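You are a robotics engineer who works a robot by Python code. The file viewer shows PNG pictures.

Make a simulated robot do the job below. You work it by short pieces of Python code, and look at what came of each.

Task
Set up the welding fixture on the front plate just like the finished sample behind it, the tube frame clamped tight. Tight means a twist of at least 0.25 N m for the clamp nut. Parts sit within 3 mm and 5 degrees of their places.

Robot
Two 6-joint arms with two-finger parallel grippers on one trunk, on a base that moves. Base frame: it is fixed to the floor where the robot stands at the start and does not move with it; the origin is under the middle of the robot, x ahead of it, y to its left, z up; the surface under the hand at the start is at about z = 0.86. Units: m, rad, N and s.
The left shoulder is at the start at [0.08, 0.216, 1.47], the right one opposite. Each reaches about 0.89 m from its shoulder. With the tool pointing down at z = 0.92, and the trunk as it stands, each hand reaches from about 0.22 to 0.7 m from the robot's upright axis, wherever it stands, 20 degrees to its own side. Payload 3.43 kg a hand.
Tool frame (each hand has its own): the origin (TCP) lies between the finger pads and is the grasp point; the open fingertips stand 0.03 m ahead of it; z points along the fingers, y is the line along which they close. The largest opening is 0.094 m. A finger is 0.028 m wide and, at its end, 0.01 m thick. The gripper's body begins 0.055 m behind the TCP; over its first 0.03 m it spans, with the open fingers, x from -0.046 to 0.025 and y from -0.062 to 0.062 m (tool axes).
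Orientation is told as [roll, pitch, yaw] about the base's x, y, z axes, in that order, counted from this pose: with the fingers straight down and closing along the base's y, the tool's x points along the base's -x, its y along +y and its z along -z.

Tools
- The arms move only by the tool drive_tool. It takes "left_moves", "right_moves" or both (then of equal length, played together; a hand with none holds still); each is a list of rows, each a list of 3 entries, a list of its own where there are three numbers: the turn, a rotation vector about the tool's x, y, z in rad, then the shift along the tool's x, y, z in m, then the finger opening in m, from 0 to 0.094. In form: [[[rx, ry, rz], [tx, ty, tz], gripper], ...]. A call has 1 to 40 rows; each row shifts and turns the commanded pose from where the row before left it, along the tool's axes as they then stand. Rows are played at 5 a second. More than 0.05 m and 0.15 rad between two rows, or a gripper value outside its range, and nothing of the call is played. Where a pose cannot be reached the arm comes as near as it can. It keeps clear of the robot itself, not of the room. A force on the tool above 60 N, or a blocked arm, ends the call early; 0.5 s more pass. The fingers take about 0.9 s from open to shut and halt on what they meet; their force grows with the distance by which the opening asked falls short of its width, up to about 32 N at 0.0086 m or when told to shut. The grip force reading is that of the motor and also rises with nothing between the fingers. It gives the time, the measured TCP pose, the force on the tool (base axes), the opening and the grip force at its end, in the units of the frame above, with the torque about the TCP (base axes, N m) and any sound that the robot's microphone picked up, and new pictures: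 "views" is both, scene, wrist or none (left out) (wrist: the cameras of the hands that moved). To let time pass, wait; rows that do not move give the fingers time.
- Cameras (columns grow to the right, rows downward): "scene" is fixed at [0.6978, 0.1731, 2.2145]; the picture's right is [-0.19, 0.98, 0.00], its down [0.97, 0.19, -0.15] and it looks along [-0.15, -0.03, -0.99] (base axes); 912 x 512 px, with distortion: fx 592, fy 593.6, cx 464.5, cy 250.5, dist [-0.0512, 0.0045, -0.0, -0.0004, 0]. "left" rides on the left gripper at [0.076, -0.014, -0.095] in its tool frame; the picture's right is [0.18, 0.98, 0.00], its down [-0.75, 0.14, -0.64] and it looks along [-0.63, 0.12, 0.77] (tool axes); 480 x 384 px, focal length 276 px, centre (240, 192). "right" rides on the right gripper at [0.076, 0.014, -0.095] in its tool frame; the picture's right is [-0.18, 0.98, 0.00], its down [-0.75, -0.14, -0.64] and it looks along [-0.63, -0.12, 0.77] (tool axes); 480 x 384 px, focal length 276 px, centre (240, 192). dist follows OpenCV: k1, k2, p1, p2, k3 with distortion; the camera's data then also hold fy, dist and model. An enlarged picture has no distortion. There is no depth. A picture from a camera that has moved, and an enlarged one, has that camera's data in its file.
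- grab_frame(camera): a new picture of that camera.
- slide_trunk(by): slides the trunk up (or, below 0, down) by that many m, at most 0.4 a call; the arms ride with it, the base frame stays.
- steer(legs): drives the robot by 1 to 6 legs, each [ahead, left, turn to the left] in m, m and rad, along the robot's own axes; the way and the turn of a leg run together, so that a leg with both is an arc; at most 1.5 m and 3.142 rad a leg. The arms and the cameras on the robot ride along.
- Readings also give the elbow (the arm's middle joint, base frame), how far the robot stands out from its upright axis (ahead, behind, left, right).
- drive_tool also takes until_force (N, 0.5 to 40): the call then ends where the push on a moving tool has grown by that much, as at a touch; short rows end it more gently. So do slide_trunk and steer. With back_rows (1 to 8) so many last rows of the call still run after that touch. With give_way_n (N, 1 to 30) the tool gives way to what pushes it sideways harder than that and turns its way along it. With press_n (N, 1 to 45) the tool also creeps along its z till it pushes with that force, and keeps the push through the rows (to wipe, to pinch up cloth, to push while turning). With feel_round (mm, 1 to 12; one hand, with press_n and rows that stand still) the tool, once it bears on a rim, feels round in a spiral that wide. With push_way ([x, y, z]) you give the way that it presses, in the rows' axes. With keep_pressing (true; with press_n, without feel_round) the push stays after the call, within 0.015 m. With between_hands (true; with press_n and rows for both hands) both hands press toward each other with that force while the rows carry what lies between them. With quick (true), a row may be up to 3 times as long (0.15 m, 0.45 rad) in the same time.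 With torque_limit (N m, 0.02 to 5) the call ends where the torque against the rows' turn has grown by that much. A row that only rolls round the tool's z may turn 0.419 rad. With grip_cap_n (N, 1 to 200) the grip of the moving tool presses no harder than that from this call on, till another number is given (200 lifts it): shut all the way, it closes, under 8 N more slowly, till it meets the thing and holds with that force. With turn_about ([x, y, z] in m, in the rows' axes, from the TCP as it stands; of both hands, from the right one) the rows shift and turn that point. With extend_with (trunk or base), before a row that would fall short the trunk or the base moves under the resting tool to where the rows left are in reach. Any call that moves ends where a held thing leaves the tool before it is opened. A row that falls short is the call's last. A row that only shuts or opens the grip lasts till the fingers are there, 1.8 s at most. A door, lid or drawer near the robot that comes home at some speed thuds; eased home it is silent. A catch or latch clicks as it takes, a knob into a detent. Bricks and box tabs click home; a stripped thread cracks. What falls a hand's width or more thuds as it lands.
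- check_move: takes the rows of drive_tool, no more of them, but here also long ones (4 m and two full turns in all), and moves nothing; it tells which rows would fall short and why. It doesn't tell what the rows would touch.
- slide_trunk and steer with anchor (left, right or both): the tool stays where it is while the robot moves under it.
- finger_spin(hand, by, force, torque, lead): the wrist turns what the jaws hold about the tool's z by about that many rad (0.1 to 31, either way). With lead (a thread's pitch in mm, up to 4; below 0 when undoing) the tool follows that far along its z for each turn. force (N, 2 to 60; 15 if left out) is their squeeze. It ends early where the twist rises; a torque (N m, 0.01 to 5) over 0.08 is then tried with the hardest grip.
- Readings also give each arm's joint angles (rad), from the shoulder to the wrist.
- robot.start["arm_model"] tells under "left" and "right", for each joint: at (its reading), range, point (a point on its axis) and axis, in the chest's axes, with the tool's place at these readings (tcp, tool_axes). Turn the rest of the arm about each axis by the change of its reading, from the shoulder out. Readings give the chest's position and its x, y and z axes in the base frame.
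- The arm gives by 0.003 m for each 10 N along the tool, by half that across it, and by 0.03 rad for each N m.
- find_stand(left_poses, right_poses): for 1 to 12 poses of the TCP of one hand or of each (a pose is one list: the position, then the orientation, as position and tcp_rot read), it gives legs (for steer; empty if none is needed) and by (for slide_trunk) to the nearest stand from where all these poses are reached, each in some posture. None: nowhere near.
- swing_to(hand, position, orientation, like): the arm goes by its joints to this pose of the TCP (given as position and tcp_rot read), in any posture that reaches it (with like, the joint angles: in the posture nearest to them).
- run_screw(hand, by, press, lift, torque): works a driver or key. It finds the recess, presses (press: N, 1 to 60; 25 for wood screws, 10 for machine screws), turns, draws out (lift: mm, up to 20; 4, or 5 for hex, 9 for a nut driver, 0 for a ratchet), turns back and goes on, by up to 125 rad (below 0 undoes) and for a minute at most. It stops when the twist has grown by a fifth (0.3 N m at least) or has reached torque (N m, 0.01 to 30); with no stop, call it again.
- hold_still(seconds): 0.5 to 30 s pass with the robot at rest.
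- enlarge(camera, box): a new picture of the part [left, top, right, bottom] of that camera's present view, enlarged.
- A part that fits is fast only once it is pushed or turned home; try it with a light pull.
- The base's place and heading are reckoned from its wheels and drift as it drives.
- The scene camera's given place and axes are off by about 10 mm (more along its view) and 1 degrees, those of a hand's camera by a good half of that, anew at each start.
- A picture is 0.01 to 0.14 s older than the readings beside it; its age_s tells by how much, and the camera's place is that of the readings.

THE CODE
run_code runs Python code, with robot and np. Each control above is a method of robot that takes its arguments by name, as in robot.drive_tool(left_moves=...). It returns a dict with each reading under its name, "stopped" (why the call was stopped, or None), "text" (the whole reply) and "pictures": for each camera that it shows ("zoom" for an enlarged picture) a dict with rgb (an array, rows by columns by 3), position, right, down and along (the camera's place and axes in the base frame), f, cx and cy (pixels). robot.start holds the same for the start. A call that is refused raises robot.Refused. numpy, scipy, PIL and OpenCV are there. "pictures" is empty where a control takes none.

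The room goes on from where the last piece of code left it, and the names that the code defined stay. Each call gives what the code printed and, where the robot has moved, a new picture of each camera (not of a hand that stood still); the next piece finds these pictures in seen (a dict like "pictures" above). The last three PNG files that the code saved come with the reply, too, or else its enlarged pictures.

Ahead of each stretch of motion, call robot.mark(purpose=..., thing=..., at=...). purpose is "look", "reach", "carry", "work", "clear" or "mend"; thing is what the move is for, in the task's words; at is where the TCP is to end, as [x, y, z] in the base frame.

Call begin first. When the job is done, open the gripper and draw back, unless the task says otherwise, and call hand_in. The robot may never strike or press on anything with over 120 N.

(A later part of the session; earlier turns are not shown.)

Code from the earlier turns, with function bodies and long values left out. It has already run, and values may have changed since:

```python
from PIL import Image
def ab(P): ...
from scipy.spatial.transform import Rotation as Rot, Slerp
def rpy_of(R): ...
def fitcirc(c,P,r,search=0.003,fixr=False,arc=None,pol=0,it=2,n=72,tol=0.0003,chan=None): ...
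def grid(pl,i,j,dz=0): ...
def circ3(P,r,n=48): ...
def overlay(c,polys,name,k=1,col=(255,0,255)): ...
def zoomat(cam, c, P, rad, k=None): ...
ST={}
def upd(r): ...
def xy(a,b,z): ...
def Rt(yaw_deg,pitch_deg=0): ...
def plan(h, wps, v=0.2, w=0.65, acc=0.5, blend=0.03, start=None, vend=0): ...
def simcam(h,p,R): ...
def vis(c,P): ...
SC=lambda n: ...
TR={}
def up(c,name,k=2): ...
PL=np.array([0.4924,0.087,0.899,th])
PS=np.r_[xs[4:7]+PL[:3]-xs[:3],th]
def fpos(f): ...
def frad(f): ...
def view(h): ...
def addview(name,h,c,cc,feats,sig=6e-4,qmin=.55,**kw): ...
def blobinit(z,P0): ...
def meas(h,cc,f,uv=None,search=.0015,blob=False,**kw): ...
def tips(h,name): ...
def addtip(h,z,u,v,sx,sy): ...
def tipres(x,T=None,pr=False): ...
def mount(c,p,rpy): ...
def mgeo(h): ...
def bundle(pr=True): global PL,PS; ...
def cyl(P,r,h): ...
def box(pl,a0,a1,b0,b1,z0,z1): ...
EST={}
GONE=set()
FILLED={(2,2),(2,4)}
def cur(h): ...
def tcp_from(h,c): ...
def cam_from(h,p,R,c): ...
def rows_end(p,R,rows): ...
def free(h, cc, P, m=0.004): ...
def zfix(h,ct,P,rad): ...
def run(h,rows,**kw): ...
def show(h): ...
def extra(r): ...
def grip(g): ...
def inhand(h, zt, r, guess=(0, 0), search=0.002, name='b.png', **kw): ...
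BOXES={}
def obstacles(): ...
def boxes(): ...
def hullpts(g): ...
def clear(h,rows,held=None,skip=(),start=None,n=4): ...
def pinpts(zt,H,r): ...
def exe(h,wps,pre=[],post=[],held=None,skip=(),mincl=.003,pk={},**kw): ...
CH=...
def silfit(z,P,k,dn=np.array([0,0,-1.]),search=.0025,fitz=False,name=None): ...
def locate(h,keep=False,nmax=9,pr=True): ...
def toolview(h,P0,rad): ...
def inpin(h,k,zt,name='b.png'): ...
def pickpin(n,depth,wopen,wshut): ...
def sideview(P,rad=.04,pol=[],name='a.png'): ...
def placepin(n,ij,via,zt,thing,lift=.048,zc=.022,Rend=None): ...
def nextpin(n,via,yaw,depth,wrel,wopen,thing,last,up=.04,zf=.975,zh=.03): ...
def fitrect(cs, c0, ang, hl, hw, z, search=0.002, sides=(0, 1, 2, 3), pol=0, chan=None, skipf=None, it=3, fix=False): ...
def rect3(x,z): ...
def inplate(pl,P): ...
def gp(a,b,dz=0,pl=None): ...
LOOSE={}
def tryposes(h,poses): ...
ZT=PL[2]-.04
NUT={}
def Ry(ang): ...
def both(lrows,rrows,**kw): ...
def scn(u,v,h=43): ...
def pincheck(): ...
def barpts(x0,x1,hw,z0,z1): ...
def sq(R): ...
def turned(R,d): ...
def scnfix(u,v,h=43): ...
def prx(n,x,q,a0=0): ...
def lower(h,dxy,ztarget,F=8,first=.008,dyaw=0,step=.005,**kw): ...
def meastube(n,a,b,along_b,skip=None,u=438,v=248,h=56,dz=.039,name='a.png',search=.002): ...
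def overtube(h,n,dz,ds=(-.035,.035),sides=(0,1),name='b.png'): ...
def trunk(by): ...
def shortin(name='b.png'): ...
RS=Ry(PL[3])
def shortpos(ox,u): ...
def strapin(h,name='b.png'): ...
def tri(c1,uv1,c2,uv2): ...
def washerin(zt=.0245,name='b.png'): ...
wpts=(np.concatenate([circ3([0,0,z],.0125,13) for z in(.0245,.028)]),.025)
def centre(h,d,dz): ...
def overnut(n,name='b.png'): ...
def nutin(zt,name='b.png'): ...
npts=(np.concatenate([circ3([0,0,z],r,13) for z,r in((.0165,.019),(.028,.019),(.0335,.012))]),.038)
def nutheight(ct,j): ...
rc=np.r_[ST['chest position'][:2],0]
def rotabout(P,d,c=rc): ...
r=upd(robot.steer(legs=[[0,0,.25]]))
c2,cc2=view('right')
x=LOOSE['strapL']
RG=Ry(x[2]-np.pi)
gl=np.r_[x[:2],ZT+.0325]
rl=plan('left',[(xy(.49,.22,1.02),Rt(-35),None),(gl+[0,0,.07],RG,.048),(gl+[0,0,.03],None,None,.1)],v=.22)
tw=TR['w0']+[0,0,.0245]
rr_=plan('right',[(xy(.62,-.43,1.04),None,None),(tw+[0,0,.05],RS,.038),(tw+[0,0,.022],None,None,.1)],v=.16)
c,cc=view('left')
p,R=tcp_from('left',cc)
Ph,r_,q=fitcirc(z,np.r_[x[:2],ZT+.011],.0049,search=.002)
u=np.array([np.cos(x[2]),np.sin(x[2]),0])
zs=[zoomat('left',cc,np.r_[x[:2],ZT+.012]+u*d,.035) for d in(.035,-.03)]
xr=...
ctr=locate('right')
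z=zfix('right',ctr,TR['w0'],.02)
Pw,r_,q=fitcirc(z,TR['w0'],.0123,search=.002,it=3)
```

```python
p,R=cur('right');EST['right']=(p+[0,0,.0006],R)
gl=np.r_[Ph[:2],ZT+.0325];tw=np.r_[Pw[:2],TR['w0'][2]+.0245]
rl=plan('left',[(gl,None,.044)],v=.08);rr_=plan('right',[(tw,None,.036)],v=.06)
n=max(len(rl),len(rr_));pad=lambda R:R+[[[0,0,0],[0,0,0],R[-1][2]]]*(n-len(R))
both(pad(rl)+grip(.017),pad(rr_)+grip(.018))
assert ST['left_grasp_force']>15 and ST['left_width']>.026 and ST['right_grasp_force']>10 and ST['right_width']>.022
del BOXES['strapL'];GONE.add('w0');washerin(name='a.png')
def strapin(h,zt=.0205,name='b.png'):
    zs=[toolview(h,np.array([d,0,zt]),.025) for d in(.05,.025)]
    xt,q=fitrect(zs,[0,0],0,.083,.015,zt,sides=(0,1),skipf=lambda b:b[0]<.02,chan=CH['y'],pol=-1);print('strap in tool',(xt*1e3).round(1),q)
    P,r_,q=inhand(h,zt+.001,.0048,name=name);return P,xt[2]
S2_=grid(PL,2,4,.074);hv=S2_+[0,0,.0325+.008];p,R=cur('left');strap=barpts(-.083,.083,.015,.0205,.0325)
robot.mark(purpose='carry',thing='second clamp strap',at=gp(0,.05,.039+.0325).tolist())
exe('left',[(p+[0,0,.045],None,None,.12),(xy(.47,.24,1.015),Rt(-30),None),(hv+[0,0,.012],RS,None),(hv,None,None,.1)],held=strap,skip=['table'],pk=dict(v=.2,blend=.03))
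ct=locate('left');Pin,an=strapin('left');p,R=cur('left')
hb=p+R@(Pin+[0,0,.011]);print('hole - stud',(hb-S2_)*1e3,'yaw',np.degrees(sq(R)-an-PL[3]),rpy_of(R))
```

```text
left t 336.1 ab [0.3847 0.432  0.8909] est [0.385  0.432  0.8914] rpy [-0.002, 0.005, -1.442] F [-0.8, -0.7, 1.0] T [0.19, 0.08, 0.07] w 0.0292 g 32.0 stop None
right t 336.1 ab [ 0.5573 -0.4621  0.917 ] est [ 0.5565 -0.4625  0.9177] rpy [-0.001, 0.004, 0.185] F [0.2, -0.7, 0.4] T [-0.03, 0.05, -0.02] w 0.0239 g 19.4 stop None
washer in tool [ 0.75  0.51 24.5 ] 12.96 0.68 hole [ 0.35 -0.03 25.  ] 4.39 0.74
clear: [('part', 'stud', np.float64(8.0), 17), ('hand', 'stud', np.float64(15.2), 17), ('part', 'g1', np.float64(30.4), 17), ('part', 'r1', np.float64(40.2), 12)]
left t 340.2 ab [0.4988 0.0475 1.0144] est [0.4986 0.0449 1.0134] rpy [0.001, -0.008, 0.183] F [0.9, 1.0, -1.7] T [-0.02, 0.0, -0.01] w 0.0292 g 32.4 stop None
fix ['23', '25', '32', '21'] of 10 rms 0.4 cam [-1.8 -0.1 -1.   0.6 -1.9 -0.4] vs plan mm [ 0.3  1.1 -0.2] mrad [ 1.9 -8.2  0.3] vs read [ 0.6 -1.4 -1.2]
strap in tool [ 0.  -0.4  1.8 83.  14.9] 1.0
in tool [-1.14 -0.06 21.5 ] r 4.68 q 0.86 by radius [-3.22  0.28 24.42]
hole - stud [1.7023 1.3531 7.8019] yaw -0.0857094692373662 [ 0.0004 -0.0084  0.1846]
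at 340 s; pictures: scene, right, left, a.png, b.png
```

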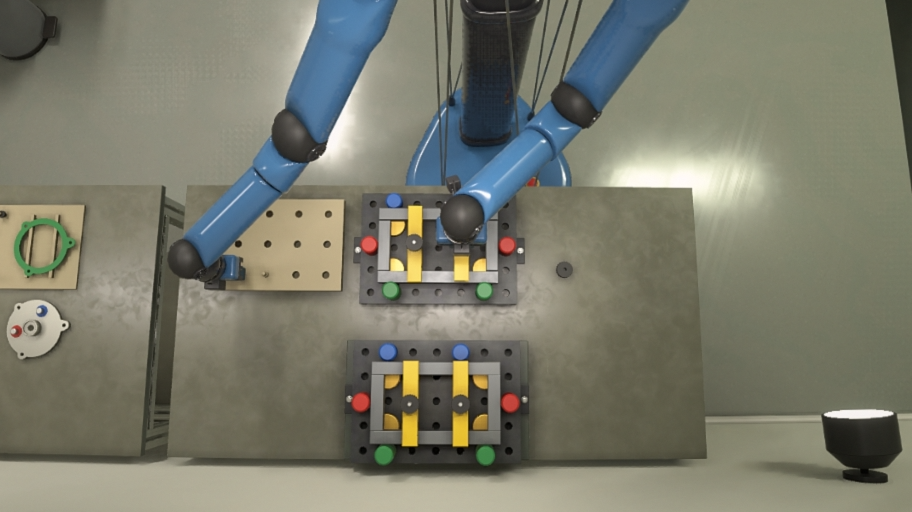

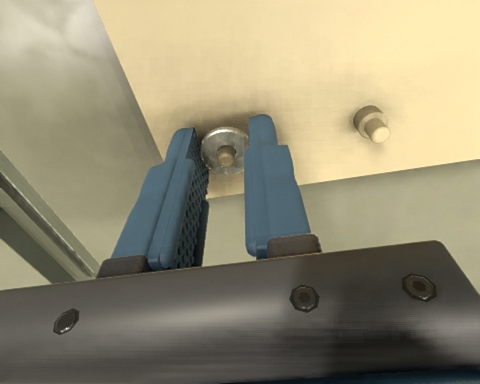

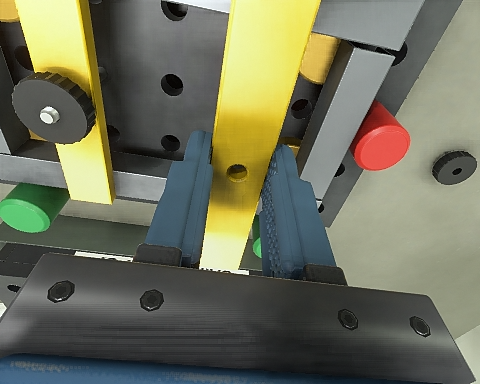

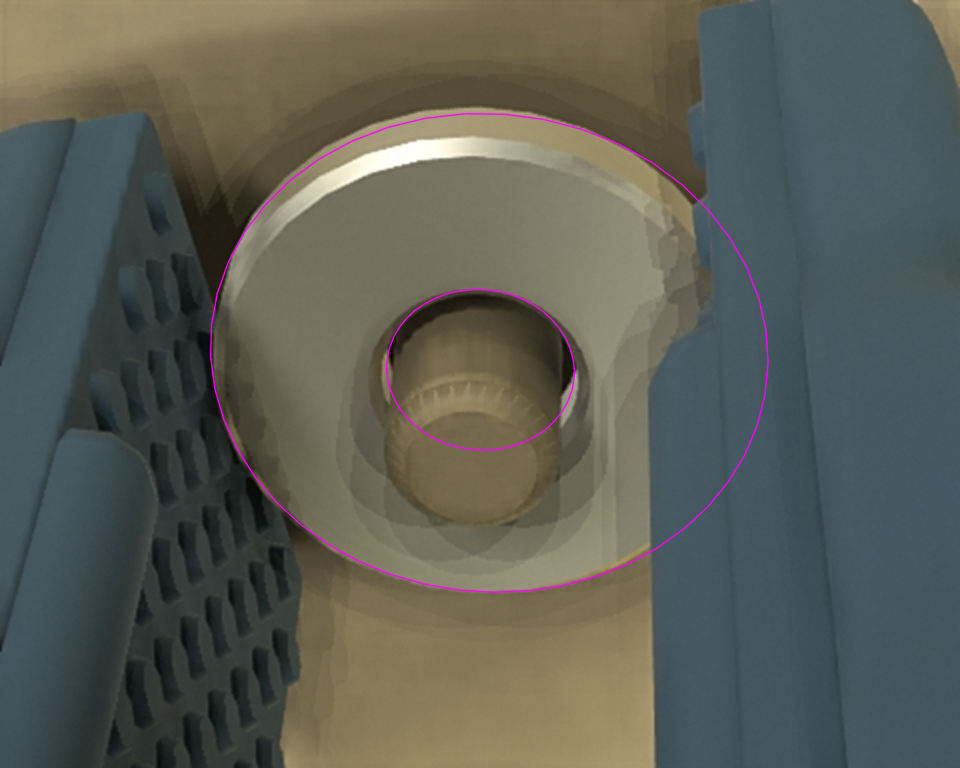

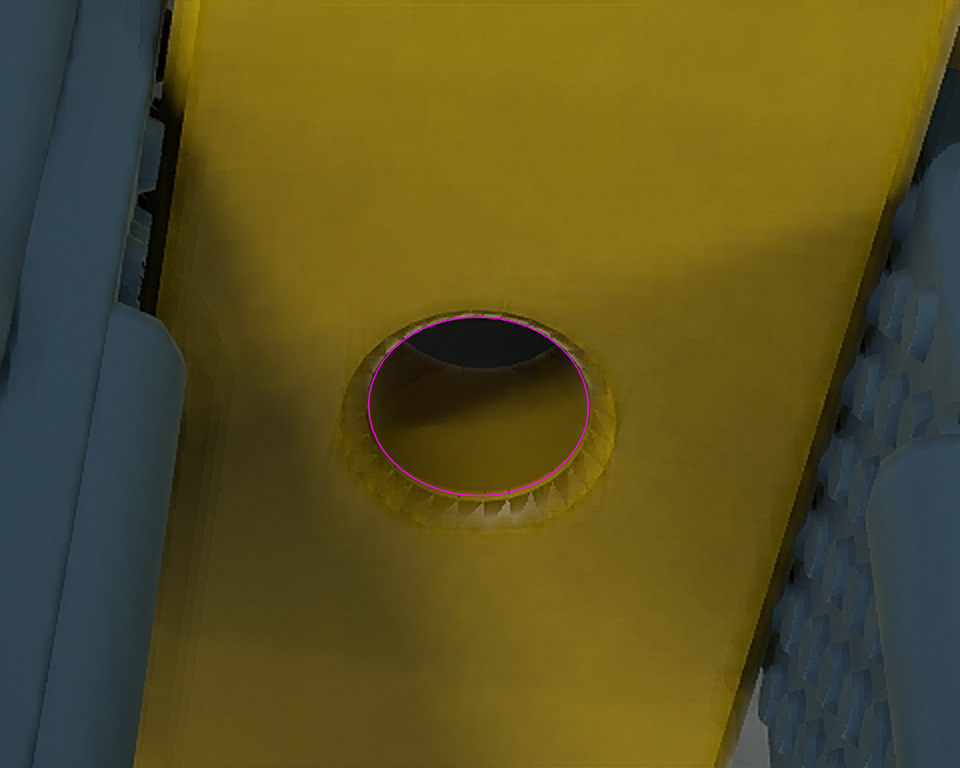

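```python
centre('left',(S2_-hb)[:2],-.004);p,R=cur('left');hb=p+R@(Pin+[0,0,.011]);print('hole - stud',(hb-S2_)*1e3)
assert np.linalg.norm((hb-S2_)[:2])<.0015
lower('left',(S2_-hb)[:2]*.7,PL[2]+.039+.0325-.003,F=5,first=.003)
ct=locate('left');print('tcp height',cur('left')[0][2]-PL[2])
Image.fromarray(zfix('left',ct,gp(0,.05,.05),.05)['rgb']).resize((960,768)).save('a.png')
```

```text
left t 340.9 ab [0.4978 0.0455 1.0077] est [0.4972 0.045  1.0092] rpy [0.001, -0.008, 0.183] F [-0.5, -0.1, -1.5] T [-0.02, -0.02, 0.0] w 0.0292 g 31.7 stop None
fix ['23', '25', '32', '21'] of 11 rms 0.3 cam [-1.   0.7 -0.8 -0.2 -0.8 -0.4] vs plan mm [ 0.3 -0.2 -0.1] mrad [-2.1 -0.  -0.9] vs read [-0.2 -0.8  1.3]
hole - stud [ 0.2842 -0.2862  3.6526]
left t 343.5 ab [0.4972 0.0455 0.9696] est [0.4979 0.0456 0.9697] rpy [0.001, -0.008, 0.183] F [-0.2, 0.6, -1.6] T [0.0, 0.04, -0.04] w 0.0292 g 31.6 stop stopped in row 9 (left hand): the force on the tool changed by as much as was asked; the commanded pose now lies on the row's line, as far along as the tool got
  >> stopped in row 9 (left hand): the force on the tool changed by as much as was asked; the commanded pose now lies on the row's line, as far along as the tool got
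fix ['23', '25', '32'] of 10 rms 0.1 cam [-0.9 -1.1 -1.3  0.7 -0.7  0.3] vs plan mm [-0.6 -1.3  0.3] mrad [-0.5  0.5 -0.7] vs read [ 0.1 -1.   0.5]
tcp height 0.07117702047152841
at 343 s; pictures: scene, left, a.png
```

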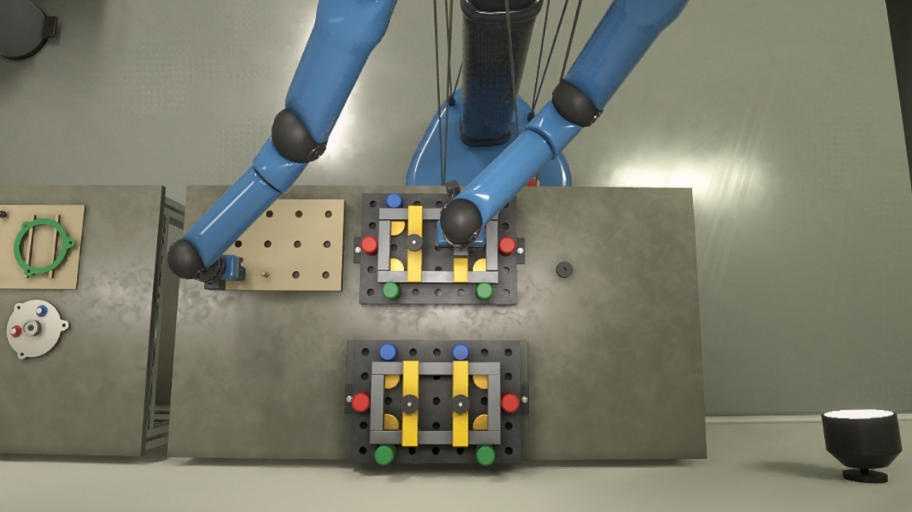

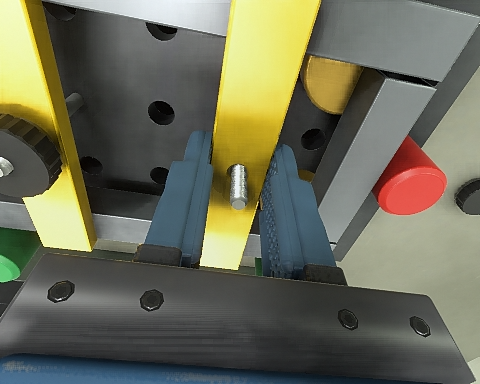

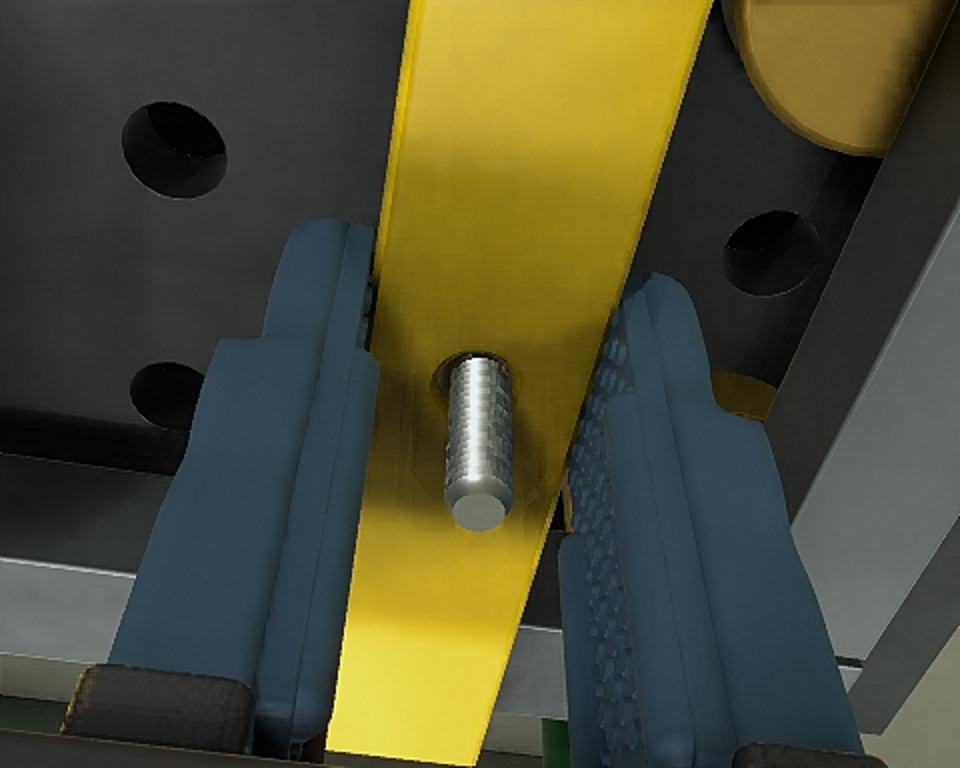

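```python
BOXES['s2']=(gp(0,.05,.051),PL[3],.083,.015)
p,R=cur('left');robot.mark(purpose='clear',thing='second clamp strap',at=(p+[0,0,.05]).tolist());run('left',grip(.042))
gn=np.r_[NUT['nut1'][:2],ZT+.0335]
rl=plan('left',[(p+[0,0,.052],None,None,.13),(xy(.53,.22,1.015),None,None),(gn+[0,0,.07],RS,.052),(gn+[0,0,.03],None,None,.1)],v=.2,blend=.025)
p,R=cur('right');hv=S2_+[0,0,.028+.007]
rr_=plan('right',[(p+[0,0,.04],None,None,.1),(xy(.52,-.19,1.02),None,None),(hv+[0,0,.014],None,None),(hv,None,None,.1)],v=.2,blend=.025)
clear('left',rl,skip=['table']);clear('right',rr_,wpts);print(len(rl),len(rr_))
robot.mark(purpose='carry',thing='second washer',at=gp(0,.05,.051+.0305).tolist())
both(rl,rr_)
def washerin(zt=.0245,name='b.png'):
    z=toolview('right',np.array([0,0,zt]),.018)
    P2,r2,q2=fitcirc(z,[0,0,zt+.0005],.0046,search=.0015,it=3);P,r_,q=fitcirc(z,P2-[.0002,0,.0005],.0119,search=.0005,it=2)
    overlay(z,[circ3(P,r_),circ3(P2,r2)],name,2);print('washer in tool',(P*1e3).round(2),round(r_*1e3,2),round(q,2),'hole',(P2*1e3).round(2),round(r2*1e3,2),round(q2,2));return P,r_,q
ct=locate('right');Pin,r_,q=washerin();p,R=cur('right');hb=p+R@(Pin+[0,0,.003]);print('hole - stud',(hb-S2_)*1e3)
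Pn=overnut('nut1',name='a.png')
```

```text
left t 344.4 ab [0.4974 0.0453 0.9694] est [0.4971 0.0444 0.9701] rpy [0.001, -0.008, 0.183] F [1.2, 0.7, 0.0] T [0.01, -0.01, 0.02] w 0.0427 g 0.1 stop None
clear: [('hand', 's2', np.float64(5.5), 0), ('hand', 'stud', np.float64(14.7), 2), ('hand', 'nut1', np.float64(17.0), 11), ('hand', 'sl', np.float64(24.5), 0)]
clear: [('hand', 'tray', np.float64(9.6), 0), ('hand', 'stud', np.float64(9.8), 16), ('part', 'stud', np.float64(11.0), 16), ('part', 'tray', np.float64(11.7), 0)]
12 17
left t 348.2 ab [0.5434 0.2816 0.9224] est [0.5438 0.2812 0.9224] rpy [-0.002, 0.005, 0.181] F [-0.5, -1.1, 0.1] T [0.02, 0.01, -0.02] w 0.0521 g 0.1 stop None
right t 348.2 ab [0.4995 0.0459 1.0071] est [0.4986 0.0449 1.0079] rpy [-0.001, 0.004, 0.185] F [-0.3, 0.0, -0.2] T [0.02, -0.01, -0.02] w 0.0239 g 19.2 stop None
fix ['13', '25', '23', '12', '36', '46'] of 9 rms 0.4 cam [-0.1 -0.6 -0.   0.6 -1.5  1. ] vs plan mm [ 0.8 -0.7 -0.4] mrad [ 1.4  1.8 -1.7] vs read [ 0.1 -1.9  0.4]
washer in tool [-0.27 -0.25 24.5 ] 11.88 0.99 hole [-0.69 -0.34 25.  ] 5.07 0.67
hole - stud [ 1.0103 -0.9122  7.1482]
nut1 [-2.8676  0.2011  0.    ] 0.004318112929488487 1.0 rim [-0.0625 -0.0103  0.    ] 0.01777987081675992 0.8055555555555556 rpy [-0.0039  0.0036  0.1811]
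at 348 s; pictures: scene, right, left, b.png, a.png
```

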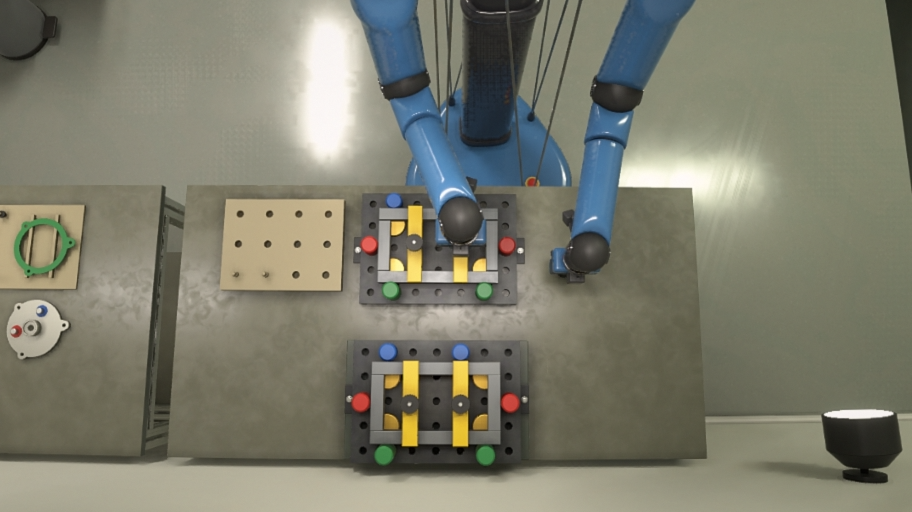

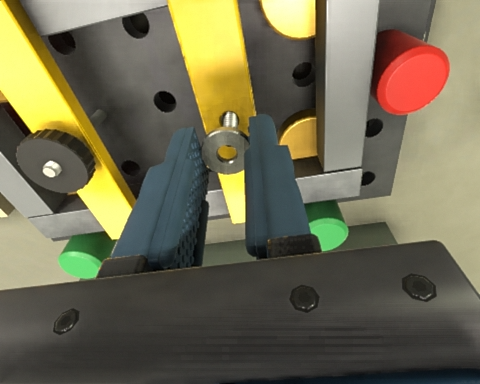

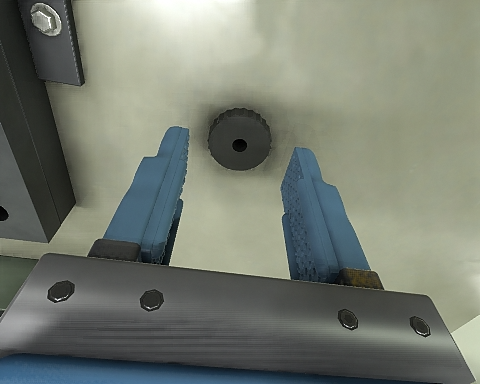

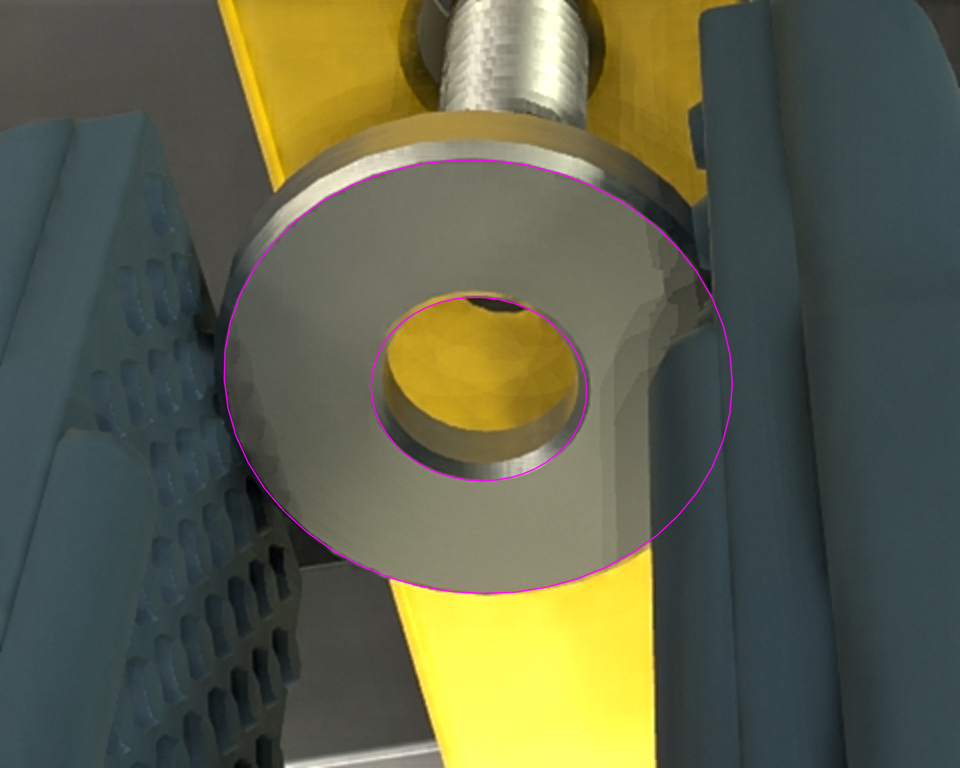

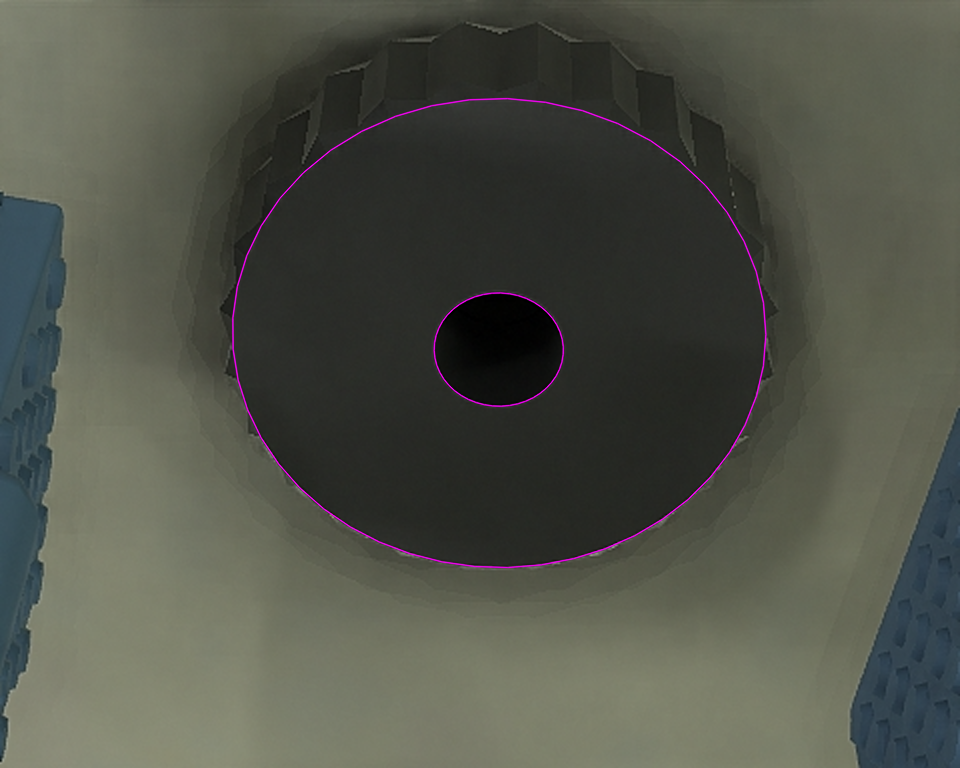

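```python
centre('right',(S2_-hb)[:2],-.0035);p,R=cur('right');hb=p+R@(Pin+[0,0,.003]);print('hole - stud',(hb-S2_)*1e3)
assert np.linalg.norm((hb-S2_)[:2])<.0013
lower('right',(S2_-hb)[:2]*.7,PL[2]+.051+.0305,F=4,first=.003)
ct=locate('right');print('tcp height',cur('right')[0][2]-PL[2]);washerin();
```

```text
right t 349.0 ab [0.4981 0.0459 1.0044] est [0.4984 0.0452 1.004 ] rpy [-0.001, 0.004, 0.185] F [0.6, 0.2, 0.3] T [-0.01, 0.04, 0.01] w 0.0239 g 19.1 stop None
fix ['13', '25', '23', '12', '36', '46'] of 9 rms 0.5 cam [-0.3 -0.5 -0.   0.2 -0.9  1.2] vs plan mm [-0.3 -0.3  0.7] mrad [-0.4  1.6 -0.5] vs read [ 0.2 -0.9  0.3]
hole - stud [-0.349  -0.2845  4.313 ]
right t 350.4 ab [0.4983 0.0455 0.9804] est [0.4983 0.0451 0.9804] rpy [-0.001, 0.002, 0.185] F [0.5, -0.4, 3.5] T [-0.01, -0.1, 0.02] w 0.0239 g 19.7 stop None
fix ['13', '25', '23', '12', '36', '46'] of 9 rms 0.7 cam [ 0.9 -0.6  0.2  0.7 -0.8 -0. ] vs plan mm [ 0.3 -0.4  0.4] mrad [ 0.7 -2.8  0.2] vs read [ 0.4 -0.7  0.4]
tcp height 0.0819399831886245
washer in tool [ 0.11  0.76 24.5 ] 11.99 0.82 hole [ 0.57  0.97 25.  ] 3.54 0.64
at 350 s; pictures: scene, right, b.png
```

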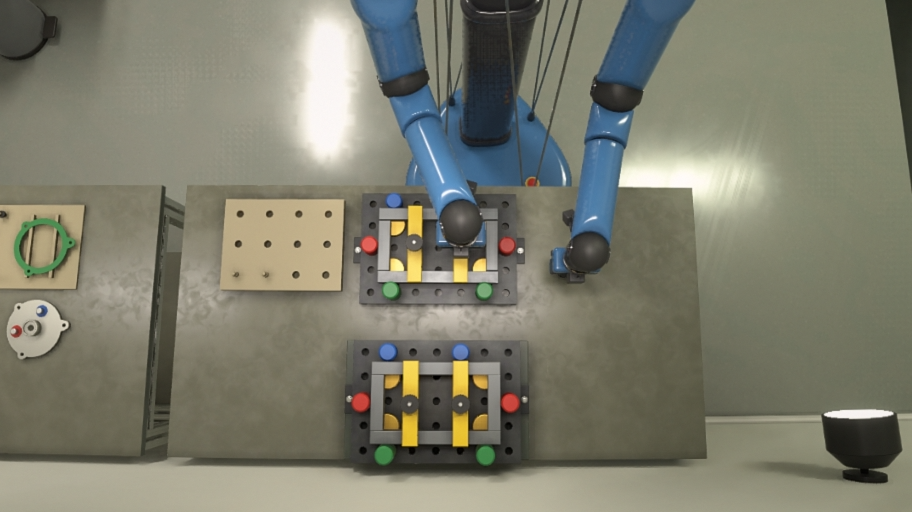

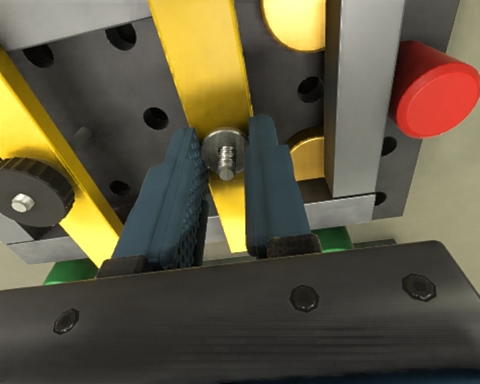

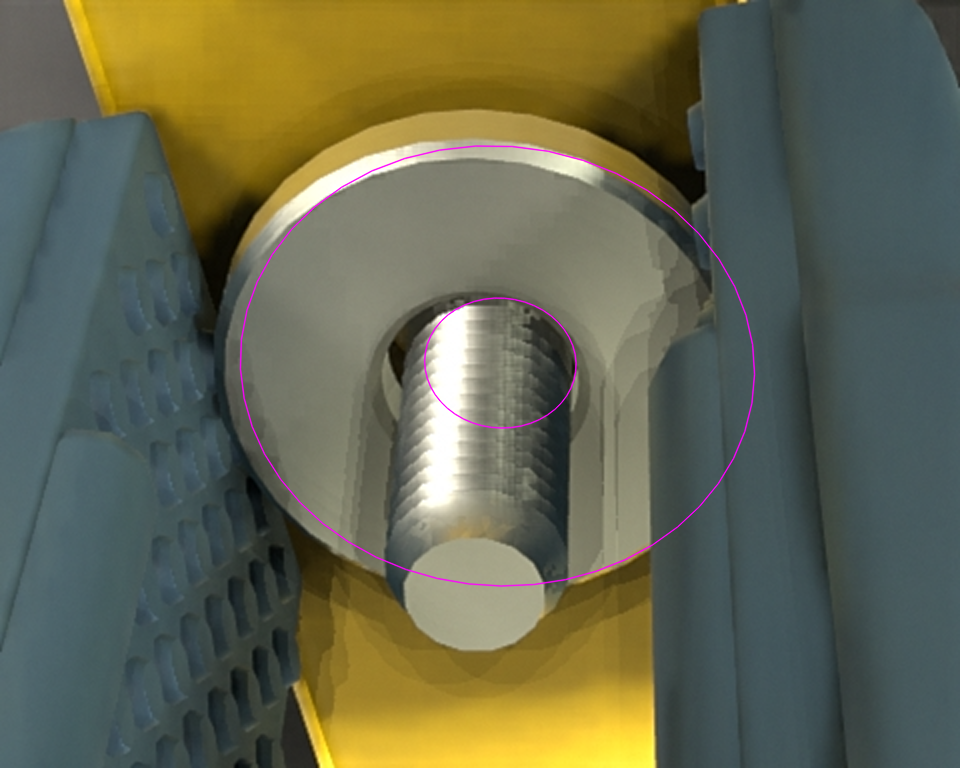

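```python
park=xy(.47,-.36,1.02);robot.mark(purpose='clear',thing='second washer',at=park.tolist())
run('right',[[[0,0,0],[0,0,-.001],.036]]*2);p,R=cur('right')
rr_=plan('right',[(p+[0,0,.042],None,None,.12),(xy(.49,-.12,1.024),None,.05),(park,None,.08)],v=.22,blend=.02)
gn=np.r_[Pn[:2],ZT+.0335];rl=plan('left',[(gn,None,.05)],v=.05)
clear('right',rr_,skip=[('hand','s2')]);clear('left',rl,skip=['table','nut1'])
robot.mark(purpose='reach',thing='second clamp nut',at=gn.tolist())
both(rl,rr_)
P,Ps=nutin(.0165);print(tcp_from('left',view('left')[1])[0][2]-ZT)
def survey(name='a.png'):
    cs=[scnfix(438,222),scnfix(438,276)];print();cw=scnfix(438,248,56);pol=[];print()
    under=lambda P:abs(abs(inplate(PL,P)[1])-.05)<.019
    for n,(a,b,an,hl,hw,dz,kw) in dict(front=(-.0695,0,90,.13,.0122,.039,dict(skipf=under)),back=(.0695,0,90,.13,.0122,.039,dict(skipf=under)),right=(0.0008,-.118,0,.0547,.0122,.039,{}),left=(0,.1175,0,.0547,.0122,.039,{}),s1=(0,-.05,0,.083,.015,.051,dict(chan=CH['y'],pol=-1,skipf=lambda P:abs(inplate(PL,P)[0])<.024)),s2=(0,.05,0,.083,.015,.051,dict(chan=CH['y'],pol=-1,skipf=lambda P:abs(inplate(PL,P)[0])<.024))).items():
        x,q=fitrect(cs,gp(a,b),PL[3]+np.radians(an),hl,hw,PL[2]+dz,search=.002 if n[0]=='s' else .0012,**kw);pol.append(rect3(x,PL[2]+dz));prx(n,x,q,an)
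    overlay(cw,pol,name,2)
survey()
```

```text
right t 351.4 ab [0.4989 0.0467 0.9819] est [0.4986 0.0447 0.9828] rpy [-0.001, 0.002, 0.185] F [0.6, -0.9, -0.7] T [0.03, -0.01, 0.01] w 0.0361 g 0.1 stop None
clear: [('hand', 'stud', np.float64(13.0), 1), ('hand', 'n1', np.float64(25.2), 5), ('hand', 'sl', np.float64(32.1), 0), ('hand', 's1', np.float64(44.2), 5)]
clear: [('hand', 'r1', np.float64(59.3), 3), ('hand', 'plate', np.float64(69.8), 3), ('hand', 'back', np.float64(95.5), 3), ('hand', 'sl', np.float64(96.3), 3)]
left t 354.8 ab [0.5439 0.2811 0.8929] est [0.541  0.2819 0.8924] rpy [-0.004, 0.005, 0.181] F [0.4, -0.9, -0.2] T [0.01, -0.02, 0.0] w 0.0503 g 0.0 stop None
right t 354.8 ab [ 0.4718 -0.3597  1.0186] est [ 0.47 -0.36  1.02] rpy [-0.002, 0.004, 0.187] F [0.4, 0.5, -0.3] T [-0.02, 0.03, -0.07] w 0.0828 g 0.0 stop None
nut in tool [ 0.95 -0.24 16.5 ] 4.31 1.0 rim 17.76 0.89 by rim [ 1.22 -0.29 16.12]
0.03216085007258529
scene ref 9 [0.05 0.  ] scene ref 8 [-0.04 -0.03] 
scene ref 12 [ 0.05 -0.07] 
front [-69.5   0.3] deg 0.23 [260.1  24.3] 1.0
back [69.5  0.1] deg -0.03 [259.3  24.4] 0.82
right [   1.  -117.8] deg -0.17 [109.5  24.2] 1.0
left [ -0.  117.5] deg -0.36 [109.1  24.2] 1.0
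s1 [ -0.7 -49.8] deg 0.24 [167.1  30.8] 0.96
s2 [-0.1 49.3] deg -0.1 [166.9  30.6] 0.99
at 355 s; pictures: scene, right, left, b.png, a.png
```

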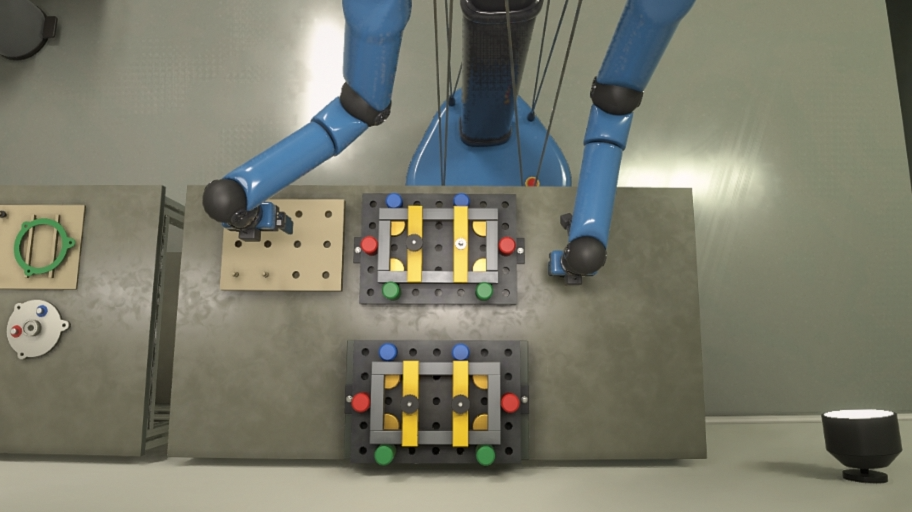

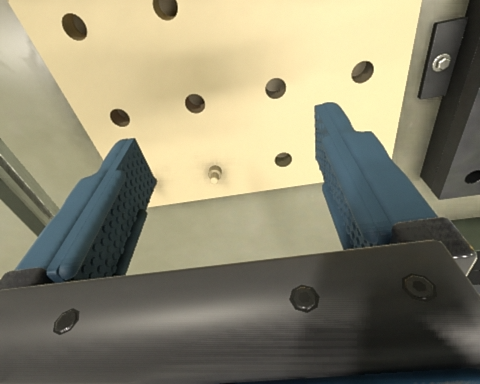

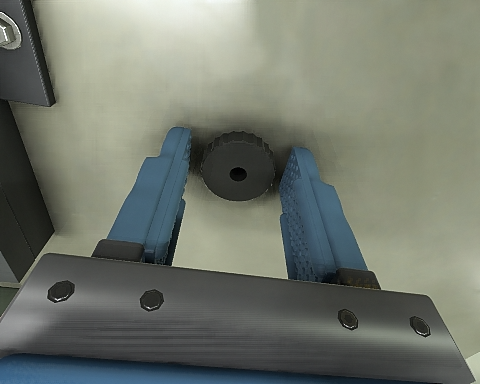

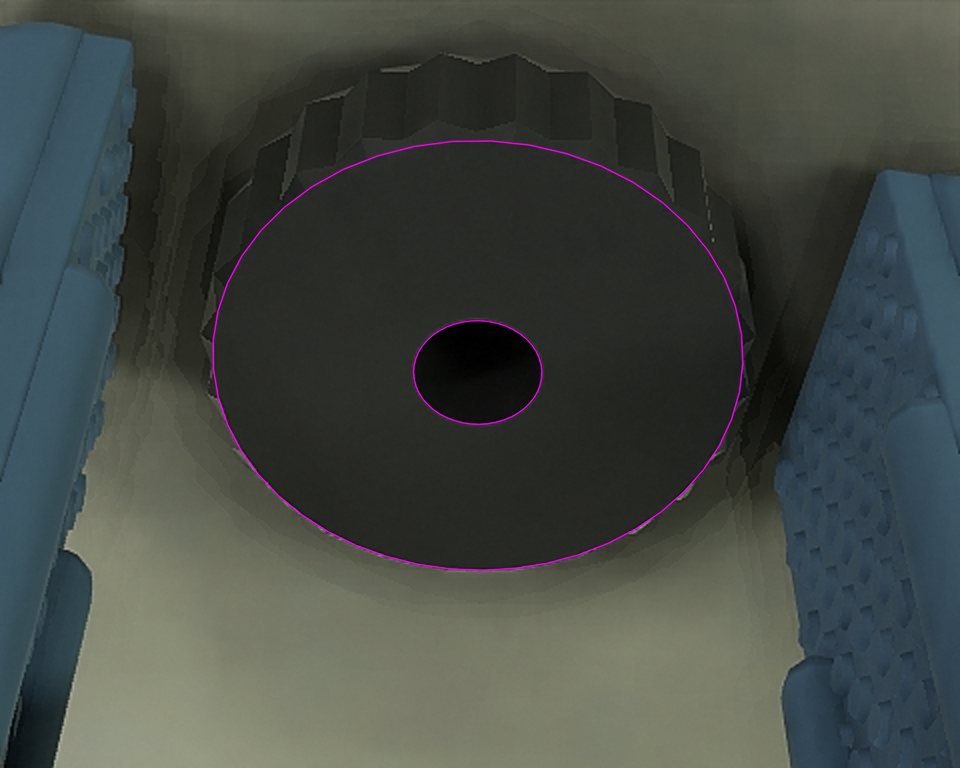

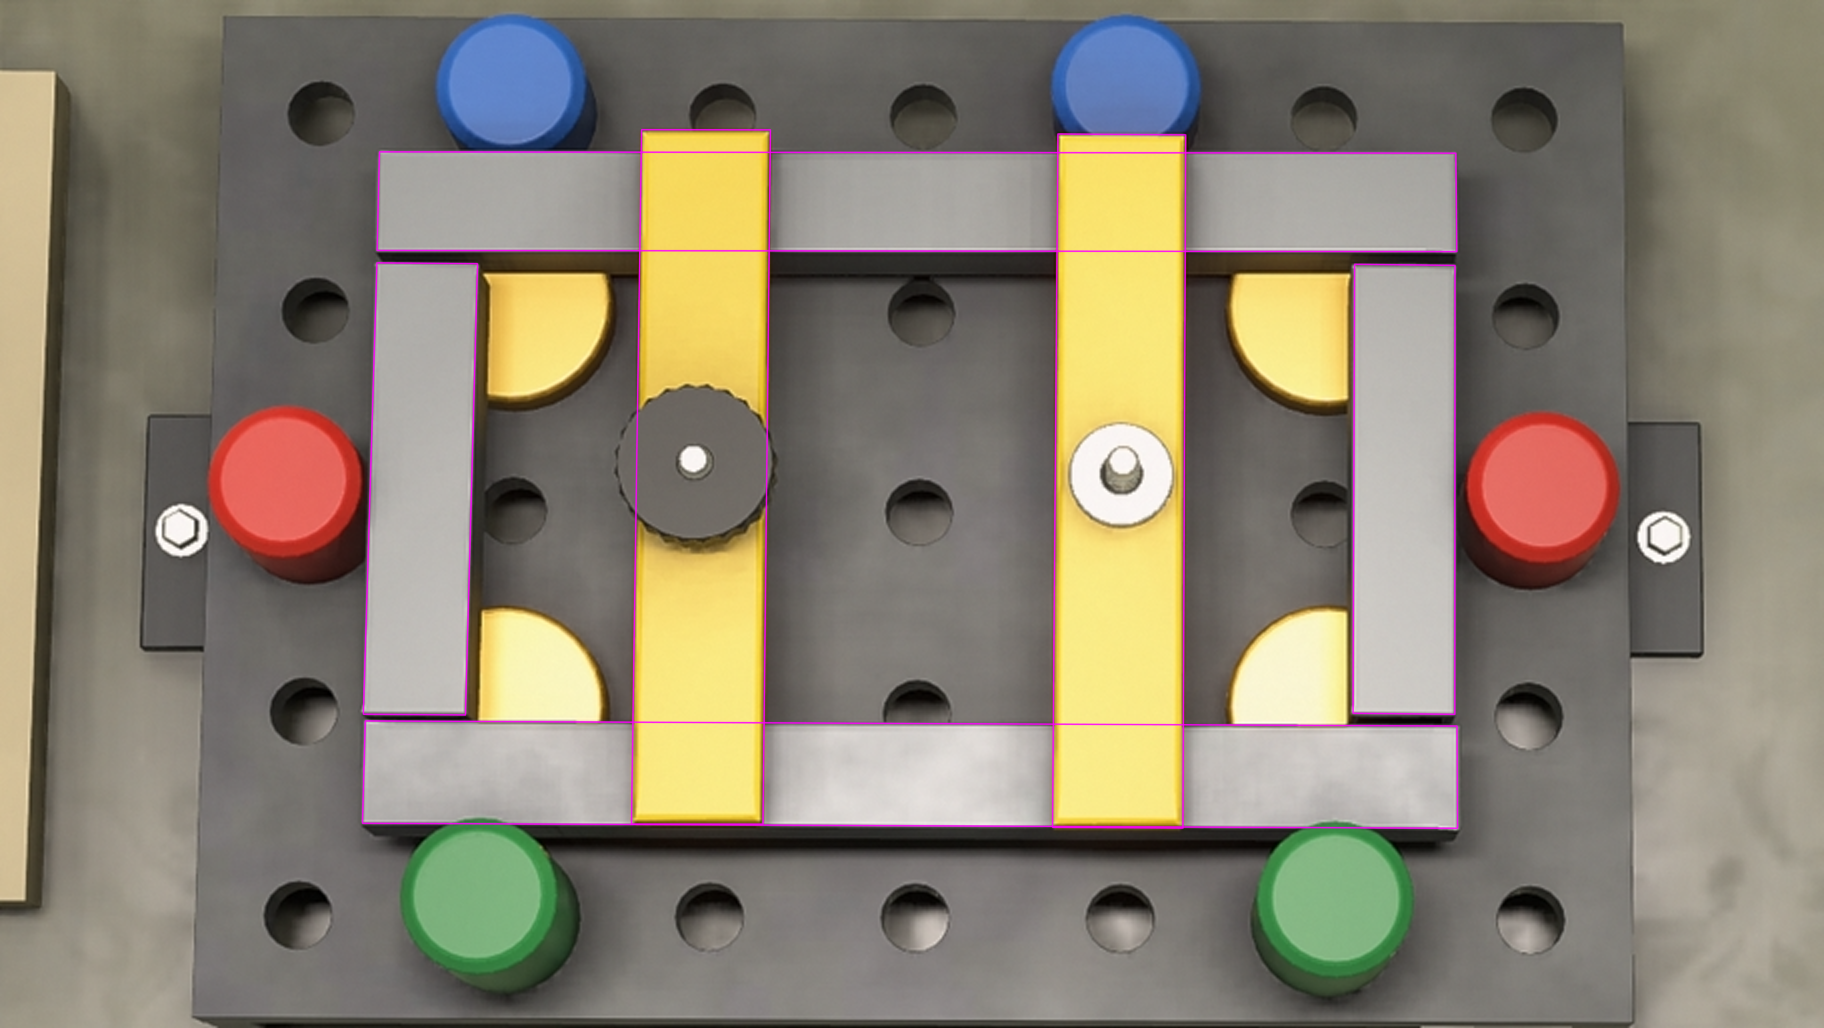

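```python
run('left',[[[0,0,0],[.0008,-.0002,0],.043]]+grip(.026));assert ST['left_grasp_force']>15 and ST['left_width']>.033
del BOXES['nut1'];robot.mark(purpose='carry',thing='second clamp nut',at=gp(0,.05,.059+.0335).tolist())
p,R=cur('left');hv=S2_+[0,0,.0335+.007]
exe('left',[(p+[0,0,.07],None,None,.14),(xy(.52,.18,1.022),None,None),(hv+[0,0,.012],RS,None),(hv,None,None,.1)],held=npts,skip=['table'],pk=dict(v=.2,blend=.03))
ct=locate('left');Pin,Ps=nutin(.016);Pin=(Pin+Ps)/2;p,R=cur('left');hb=p+R@(Pin+[0,0,.0165]);print('hole - stud',(hb-S2_)*1e3,rpy_of(R))
```

```text
left t 355.8 ab [0.5417 0.2822 0.8935] est [0.5402 0.2817 0.8924] rpy [-0.002, 0.005, 0.181] F [-0.3, -0.9, 1.5] T [-0.03, 0.02, -0.01] w 0.0366 g 31.9 stop None
clear: [('part', 'stud', np.float64(10.6), 10), ('hand', 'stud', np.float64(18.3), 10), ('part', 's2', np.float64(30.0), 10), ('hand', 's2', np.float64(33.7), 10)]
left t 358.5 ab [0.5019 0.046  1.0134] est [0.4986 0.0449 1.0134] rpy [0.003, -0.002, 0.192] F [0.7, 0.6, 0.0] T [0.01, 0.02, -0.02] w 0.0366 g 31.8 stop None
fix ['23', '25', '21'] of 10 rms 0.1 cam [-1.5 -0.3 -0.1  0.3 -0.6 -0.9] vs plan mm [ 2.7 -0.  -0.9] mrad [ 2.9 -1.5  7.5] vs read [-0.3 -1.7 -0.9]
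nut in tool [ 0.91 -0.46 16.  ] 4.27 1.0 rim 17.57 0.88 by rim [ 0.34 -0.36 16.79]
hole - stud [ 2.2023 -0.4743  6.7196] [ 0.0026 -0.002   0.1918]
at 358 s; pictures: scene, right, left, b.png
```

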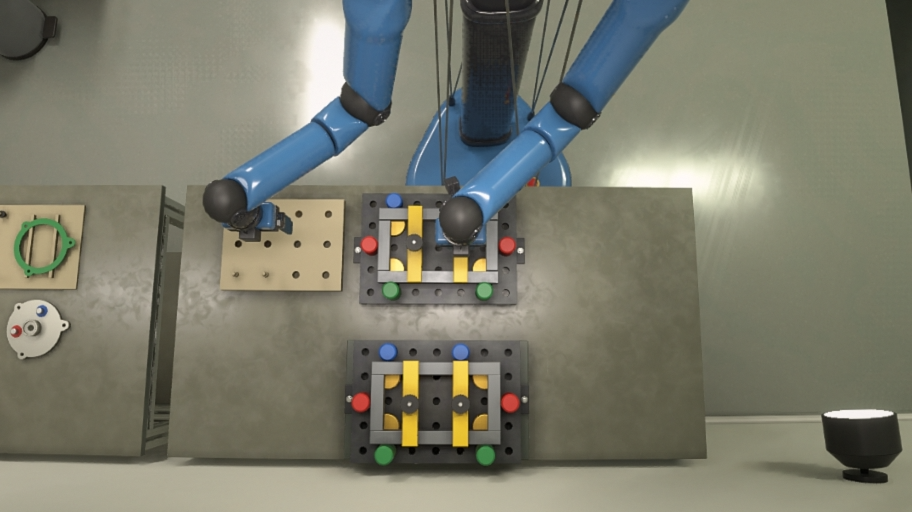

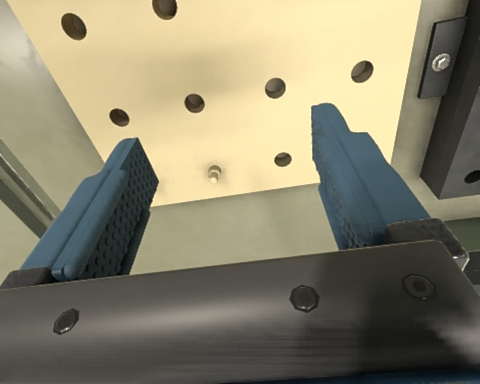

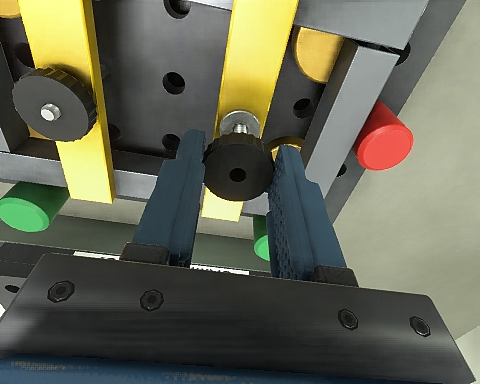

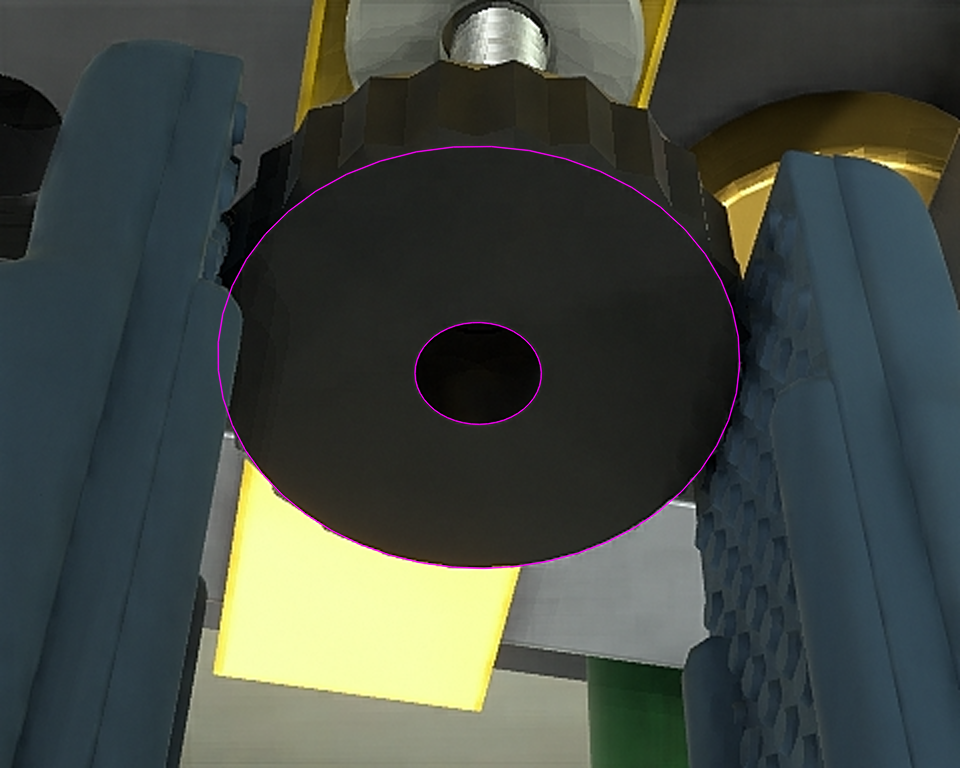

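```python
centre('left',(S2_-hb)[:2],-.004);p,R=cur('left');hb=p+R@(Pin+[0,0,.0165]);print('hole - stud',(hb-S2_)*1e3)
assert np.linalg.norm((hb-S2_)[:2])<.0012
lower('left',(S2_-hb)[:2]*.7,PL[2]+.054+.0335,F=4,first=.003,step=.003)
ct=locate('left');p,R=cur('left');print('hub below stud top',(S2_[2]-(p+R@(Pin+[0,0,.0165]))[2])*1e3,'tcp',inplate(PL,p)*1e3)
Image.fromarray(toolview('left',np.array([0,0,.016]),.026)['rgb']).save('b.png')
```

```text
left t 359.1 ab [0.5003 0.0455 1.0089] est [0.4992 0.0453 1.0085] rpy [0.003, -0.004, 0.192] F [0.4, -0.2, 0.4] T [0.0, 0.03, 0.0] w 0.0366 g 31.7 stop None
fix ['23', '25', '21'] of 10 rms 0.4 cam [-1.   0.5 -0.7 -0.2 -0.5 -0.1] vs plan mm [0.8 0.1 0.2] mrad [-0.4 -3.4 -0.2] vs read [-0.3 -0.3 -0.2]
hole - stud [0.9125 0.0829 2.966 ]
left t 360.3 ab [0.4985 0.0453 1.0065] est [0.4985 0.0447 1.006 ] rpy [0.003, -0.002, 0.192] F [-0.3, -0.5, 0.2] T [0.01, 0.02, -0.01] w 0.0366 g 31.6 stop stopped in row 3 (left hand): the force on the tool changed by as much as was asked; the commanded pose now lies on the row's line, as far along as the tool got
  >> stopped in row 3 (left hand): the force on the tool changed by as much as was asked; the commanded pose now lies on the row's line, as far along as the tool got
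fix ['23', '25', '21'] of 10 rms 0.2 cam [ 0.4  0.1 -0.3 -0.1  0.5  0.2] vs plan mm [-0.1 -0.2 -0.2] mrad [0.5 0.1 0.2] vs read [ 0.  -0.8 -0.7]
hub below stud top -0.02289518330544915 tcp [-0.2613 49.5797]
at 360 s; pictures: scene, left, b.png
```

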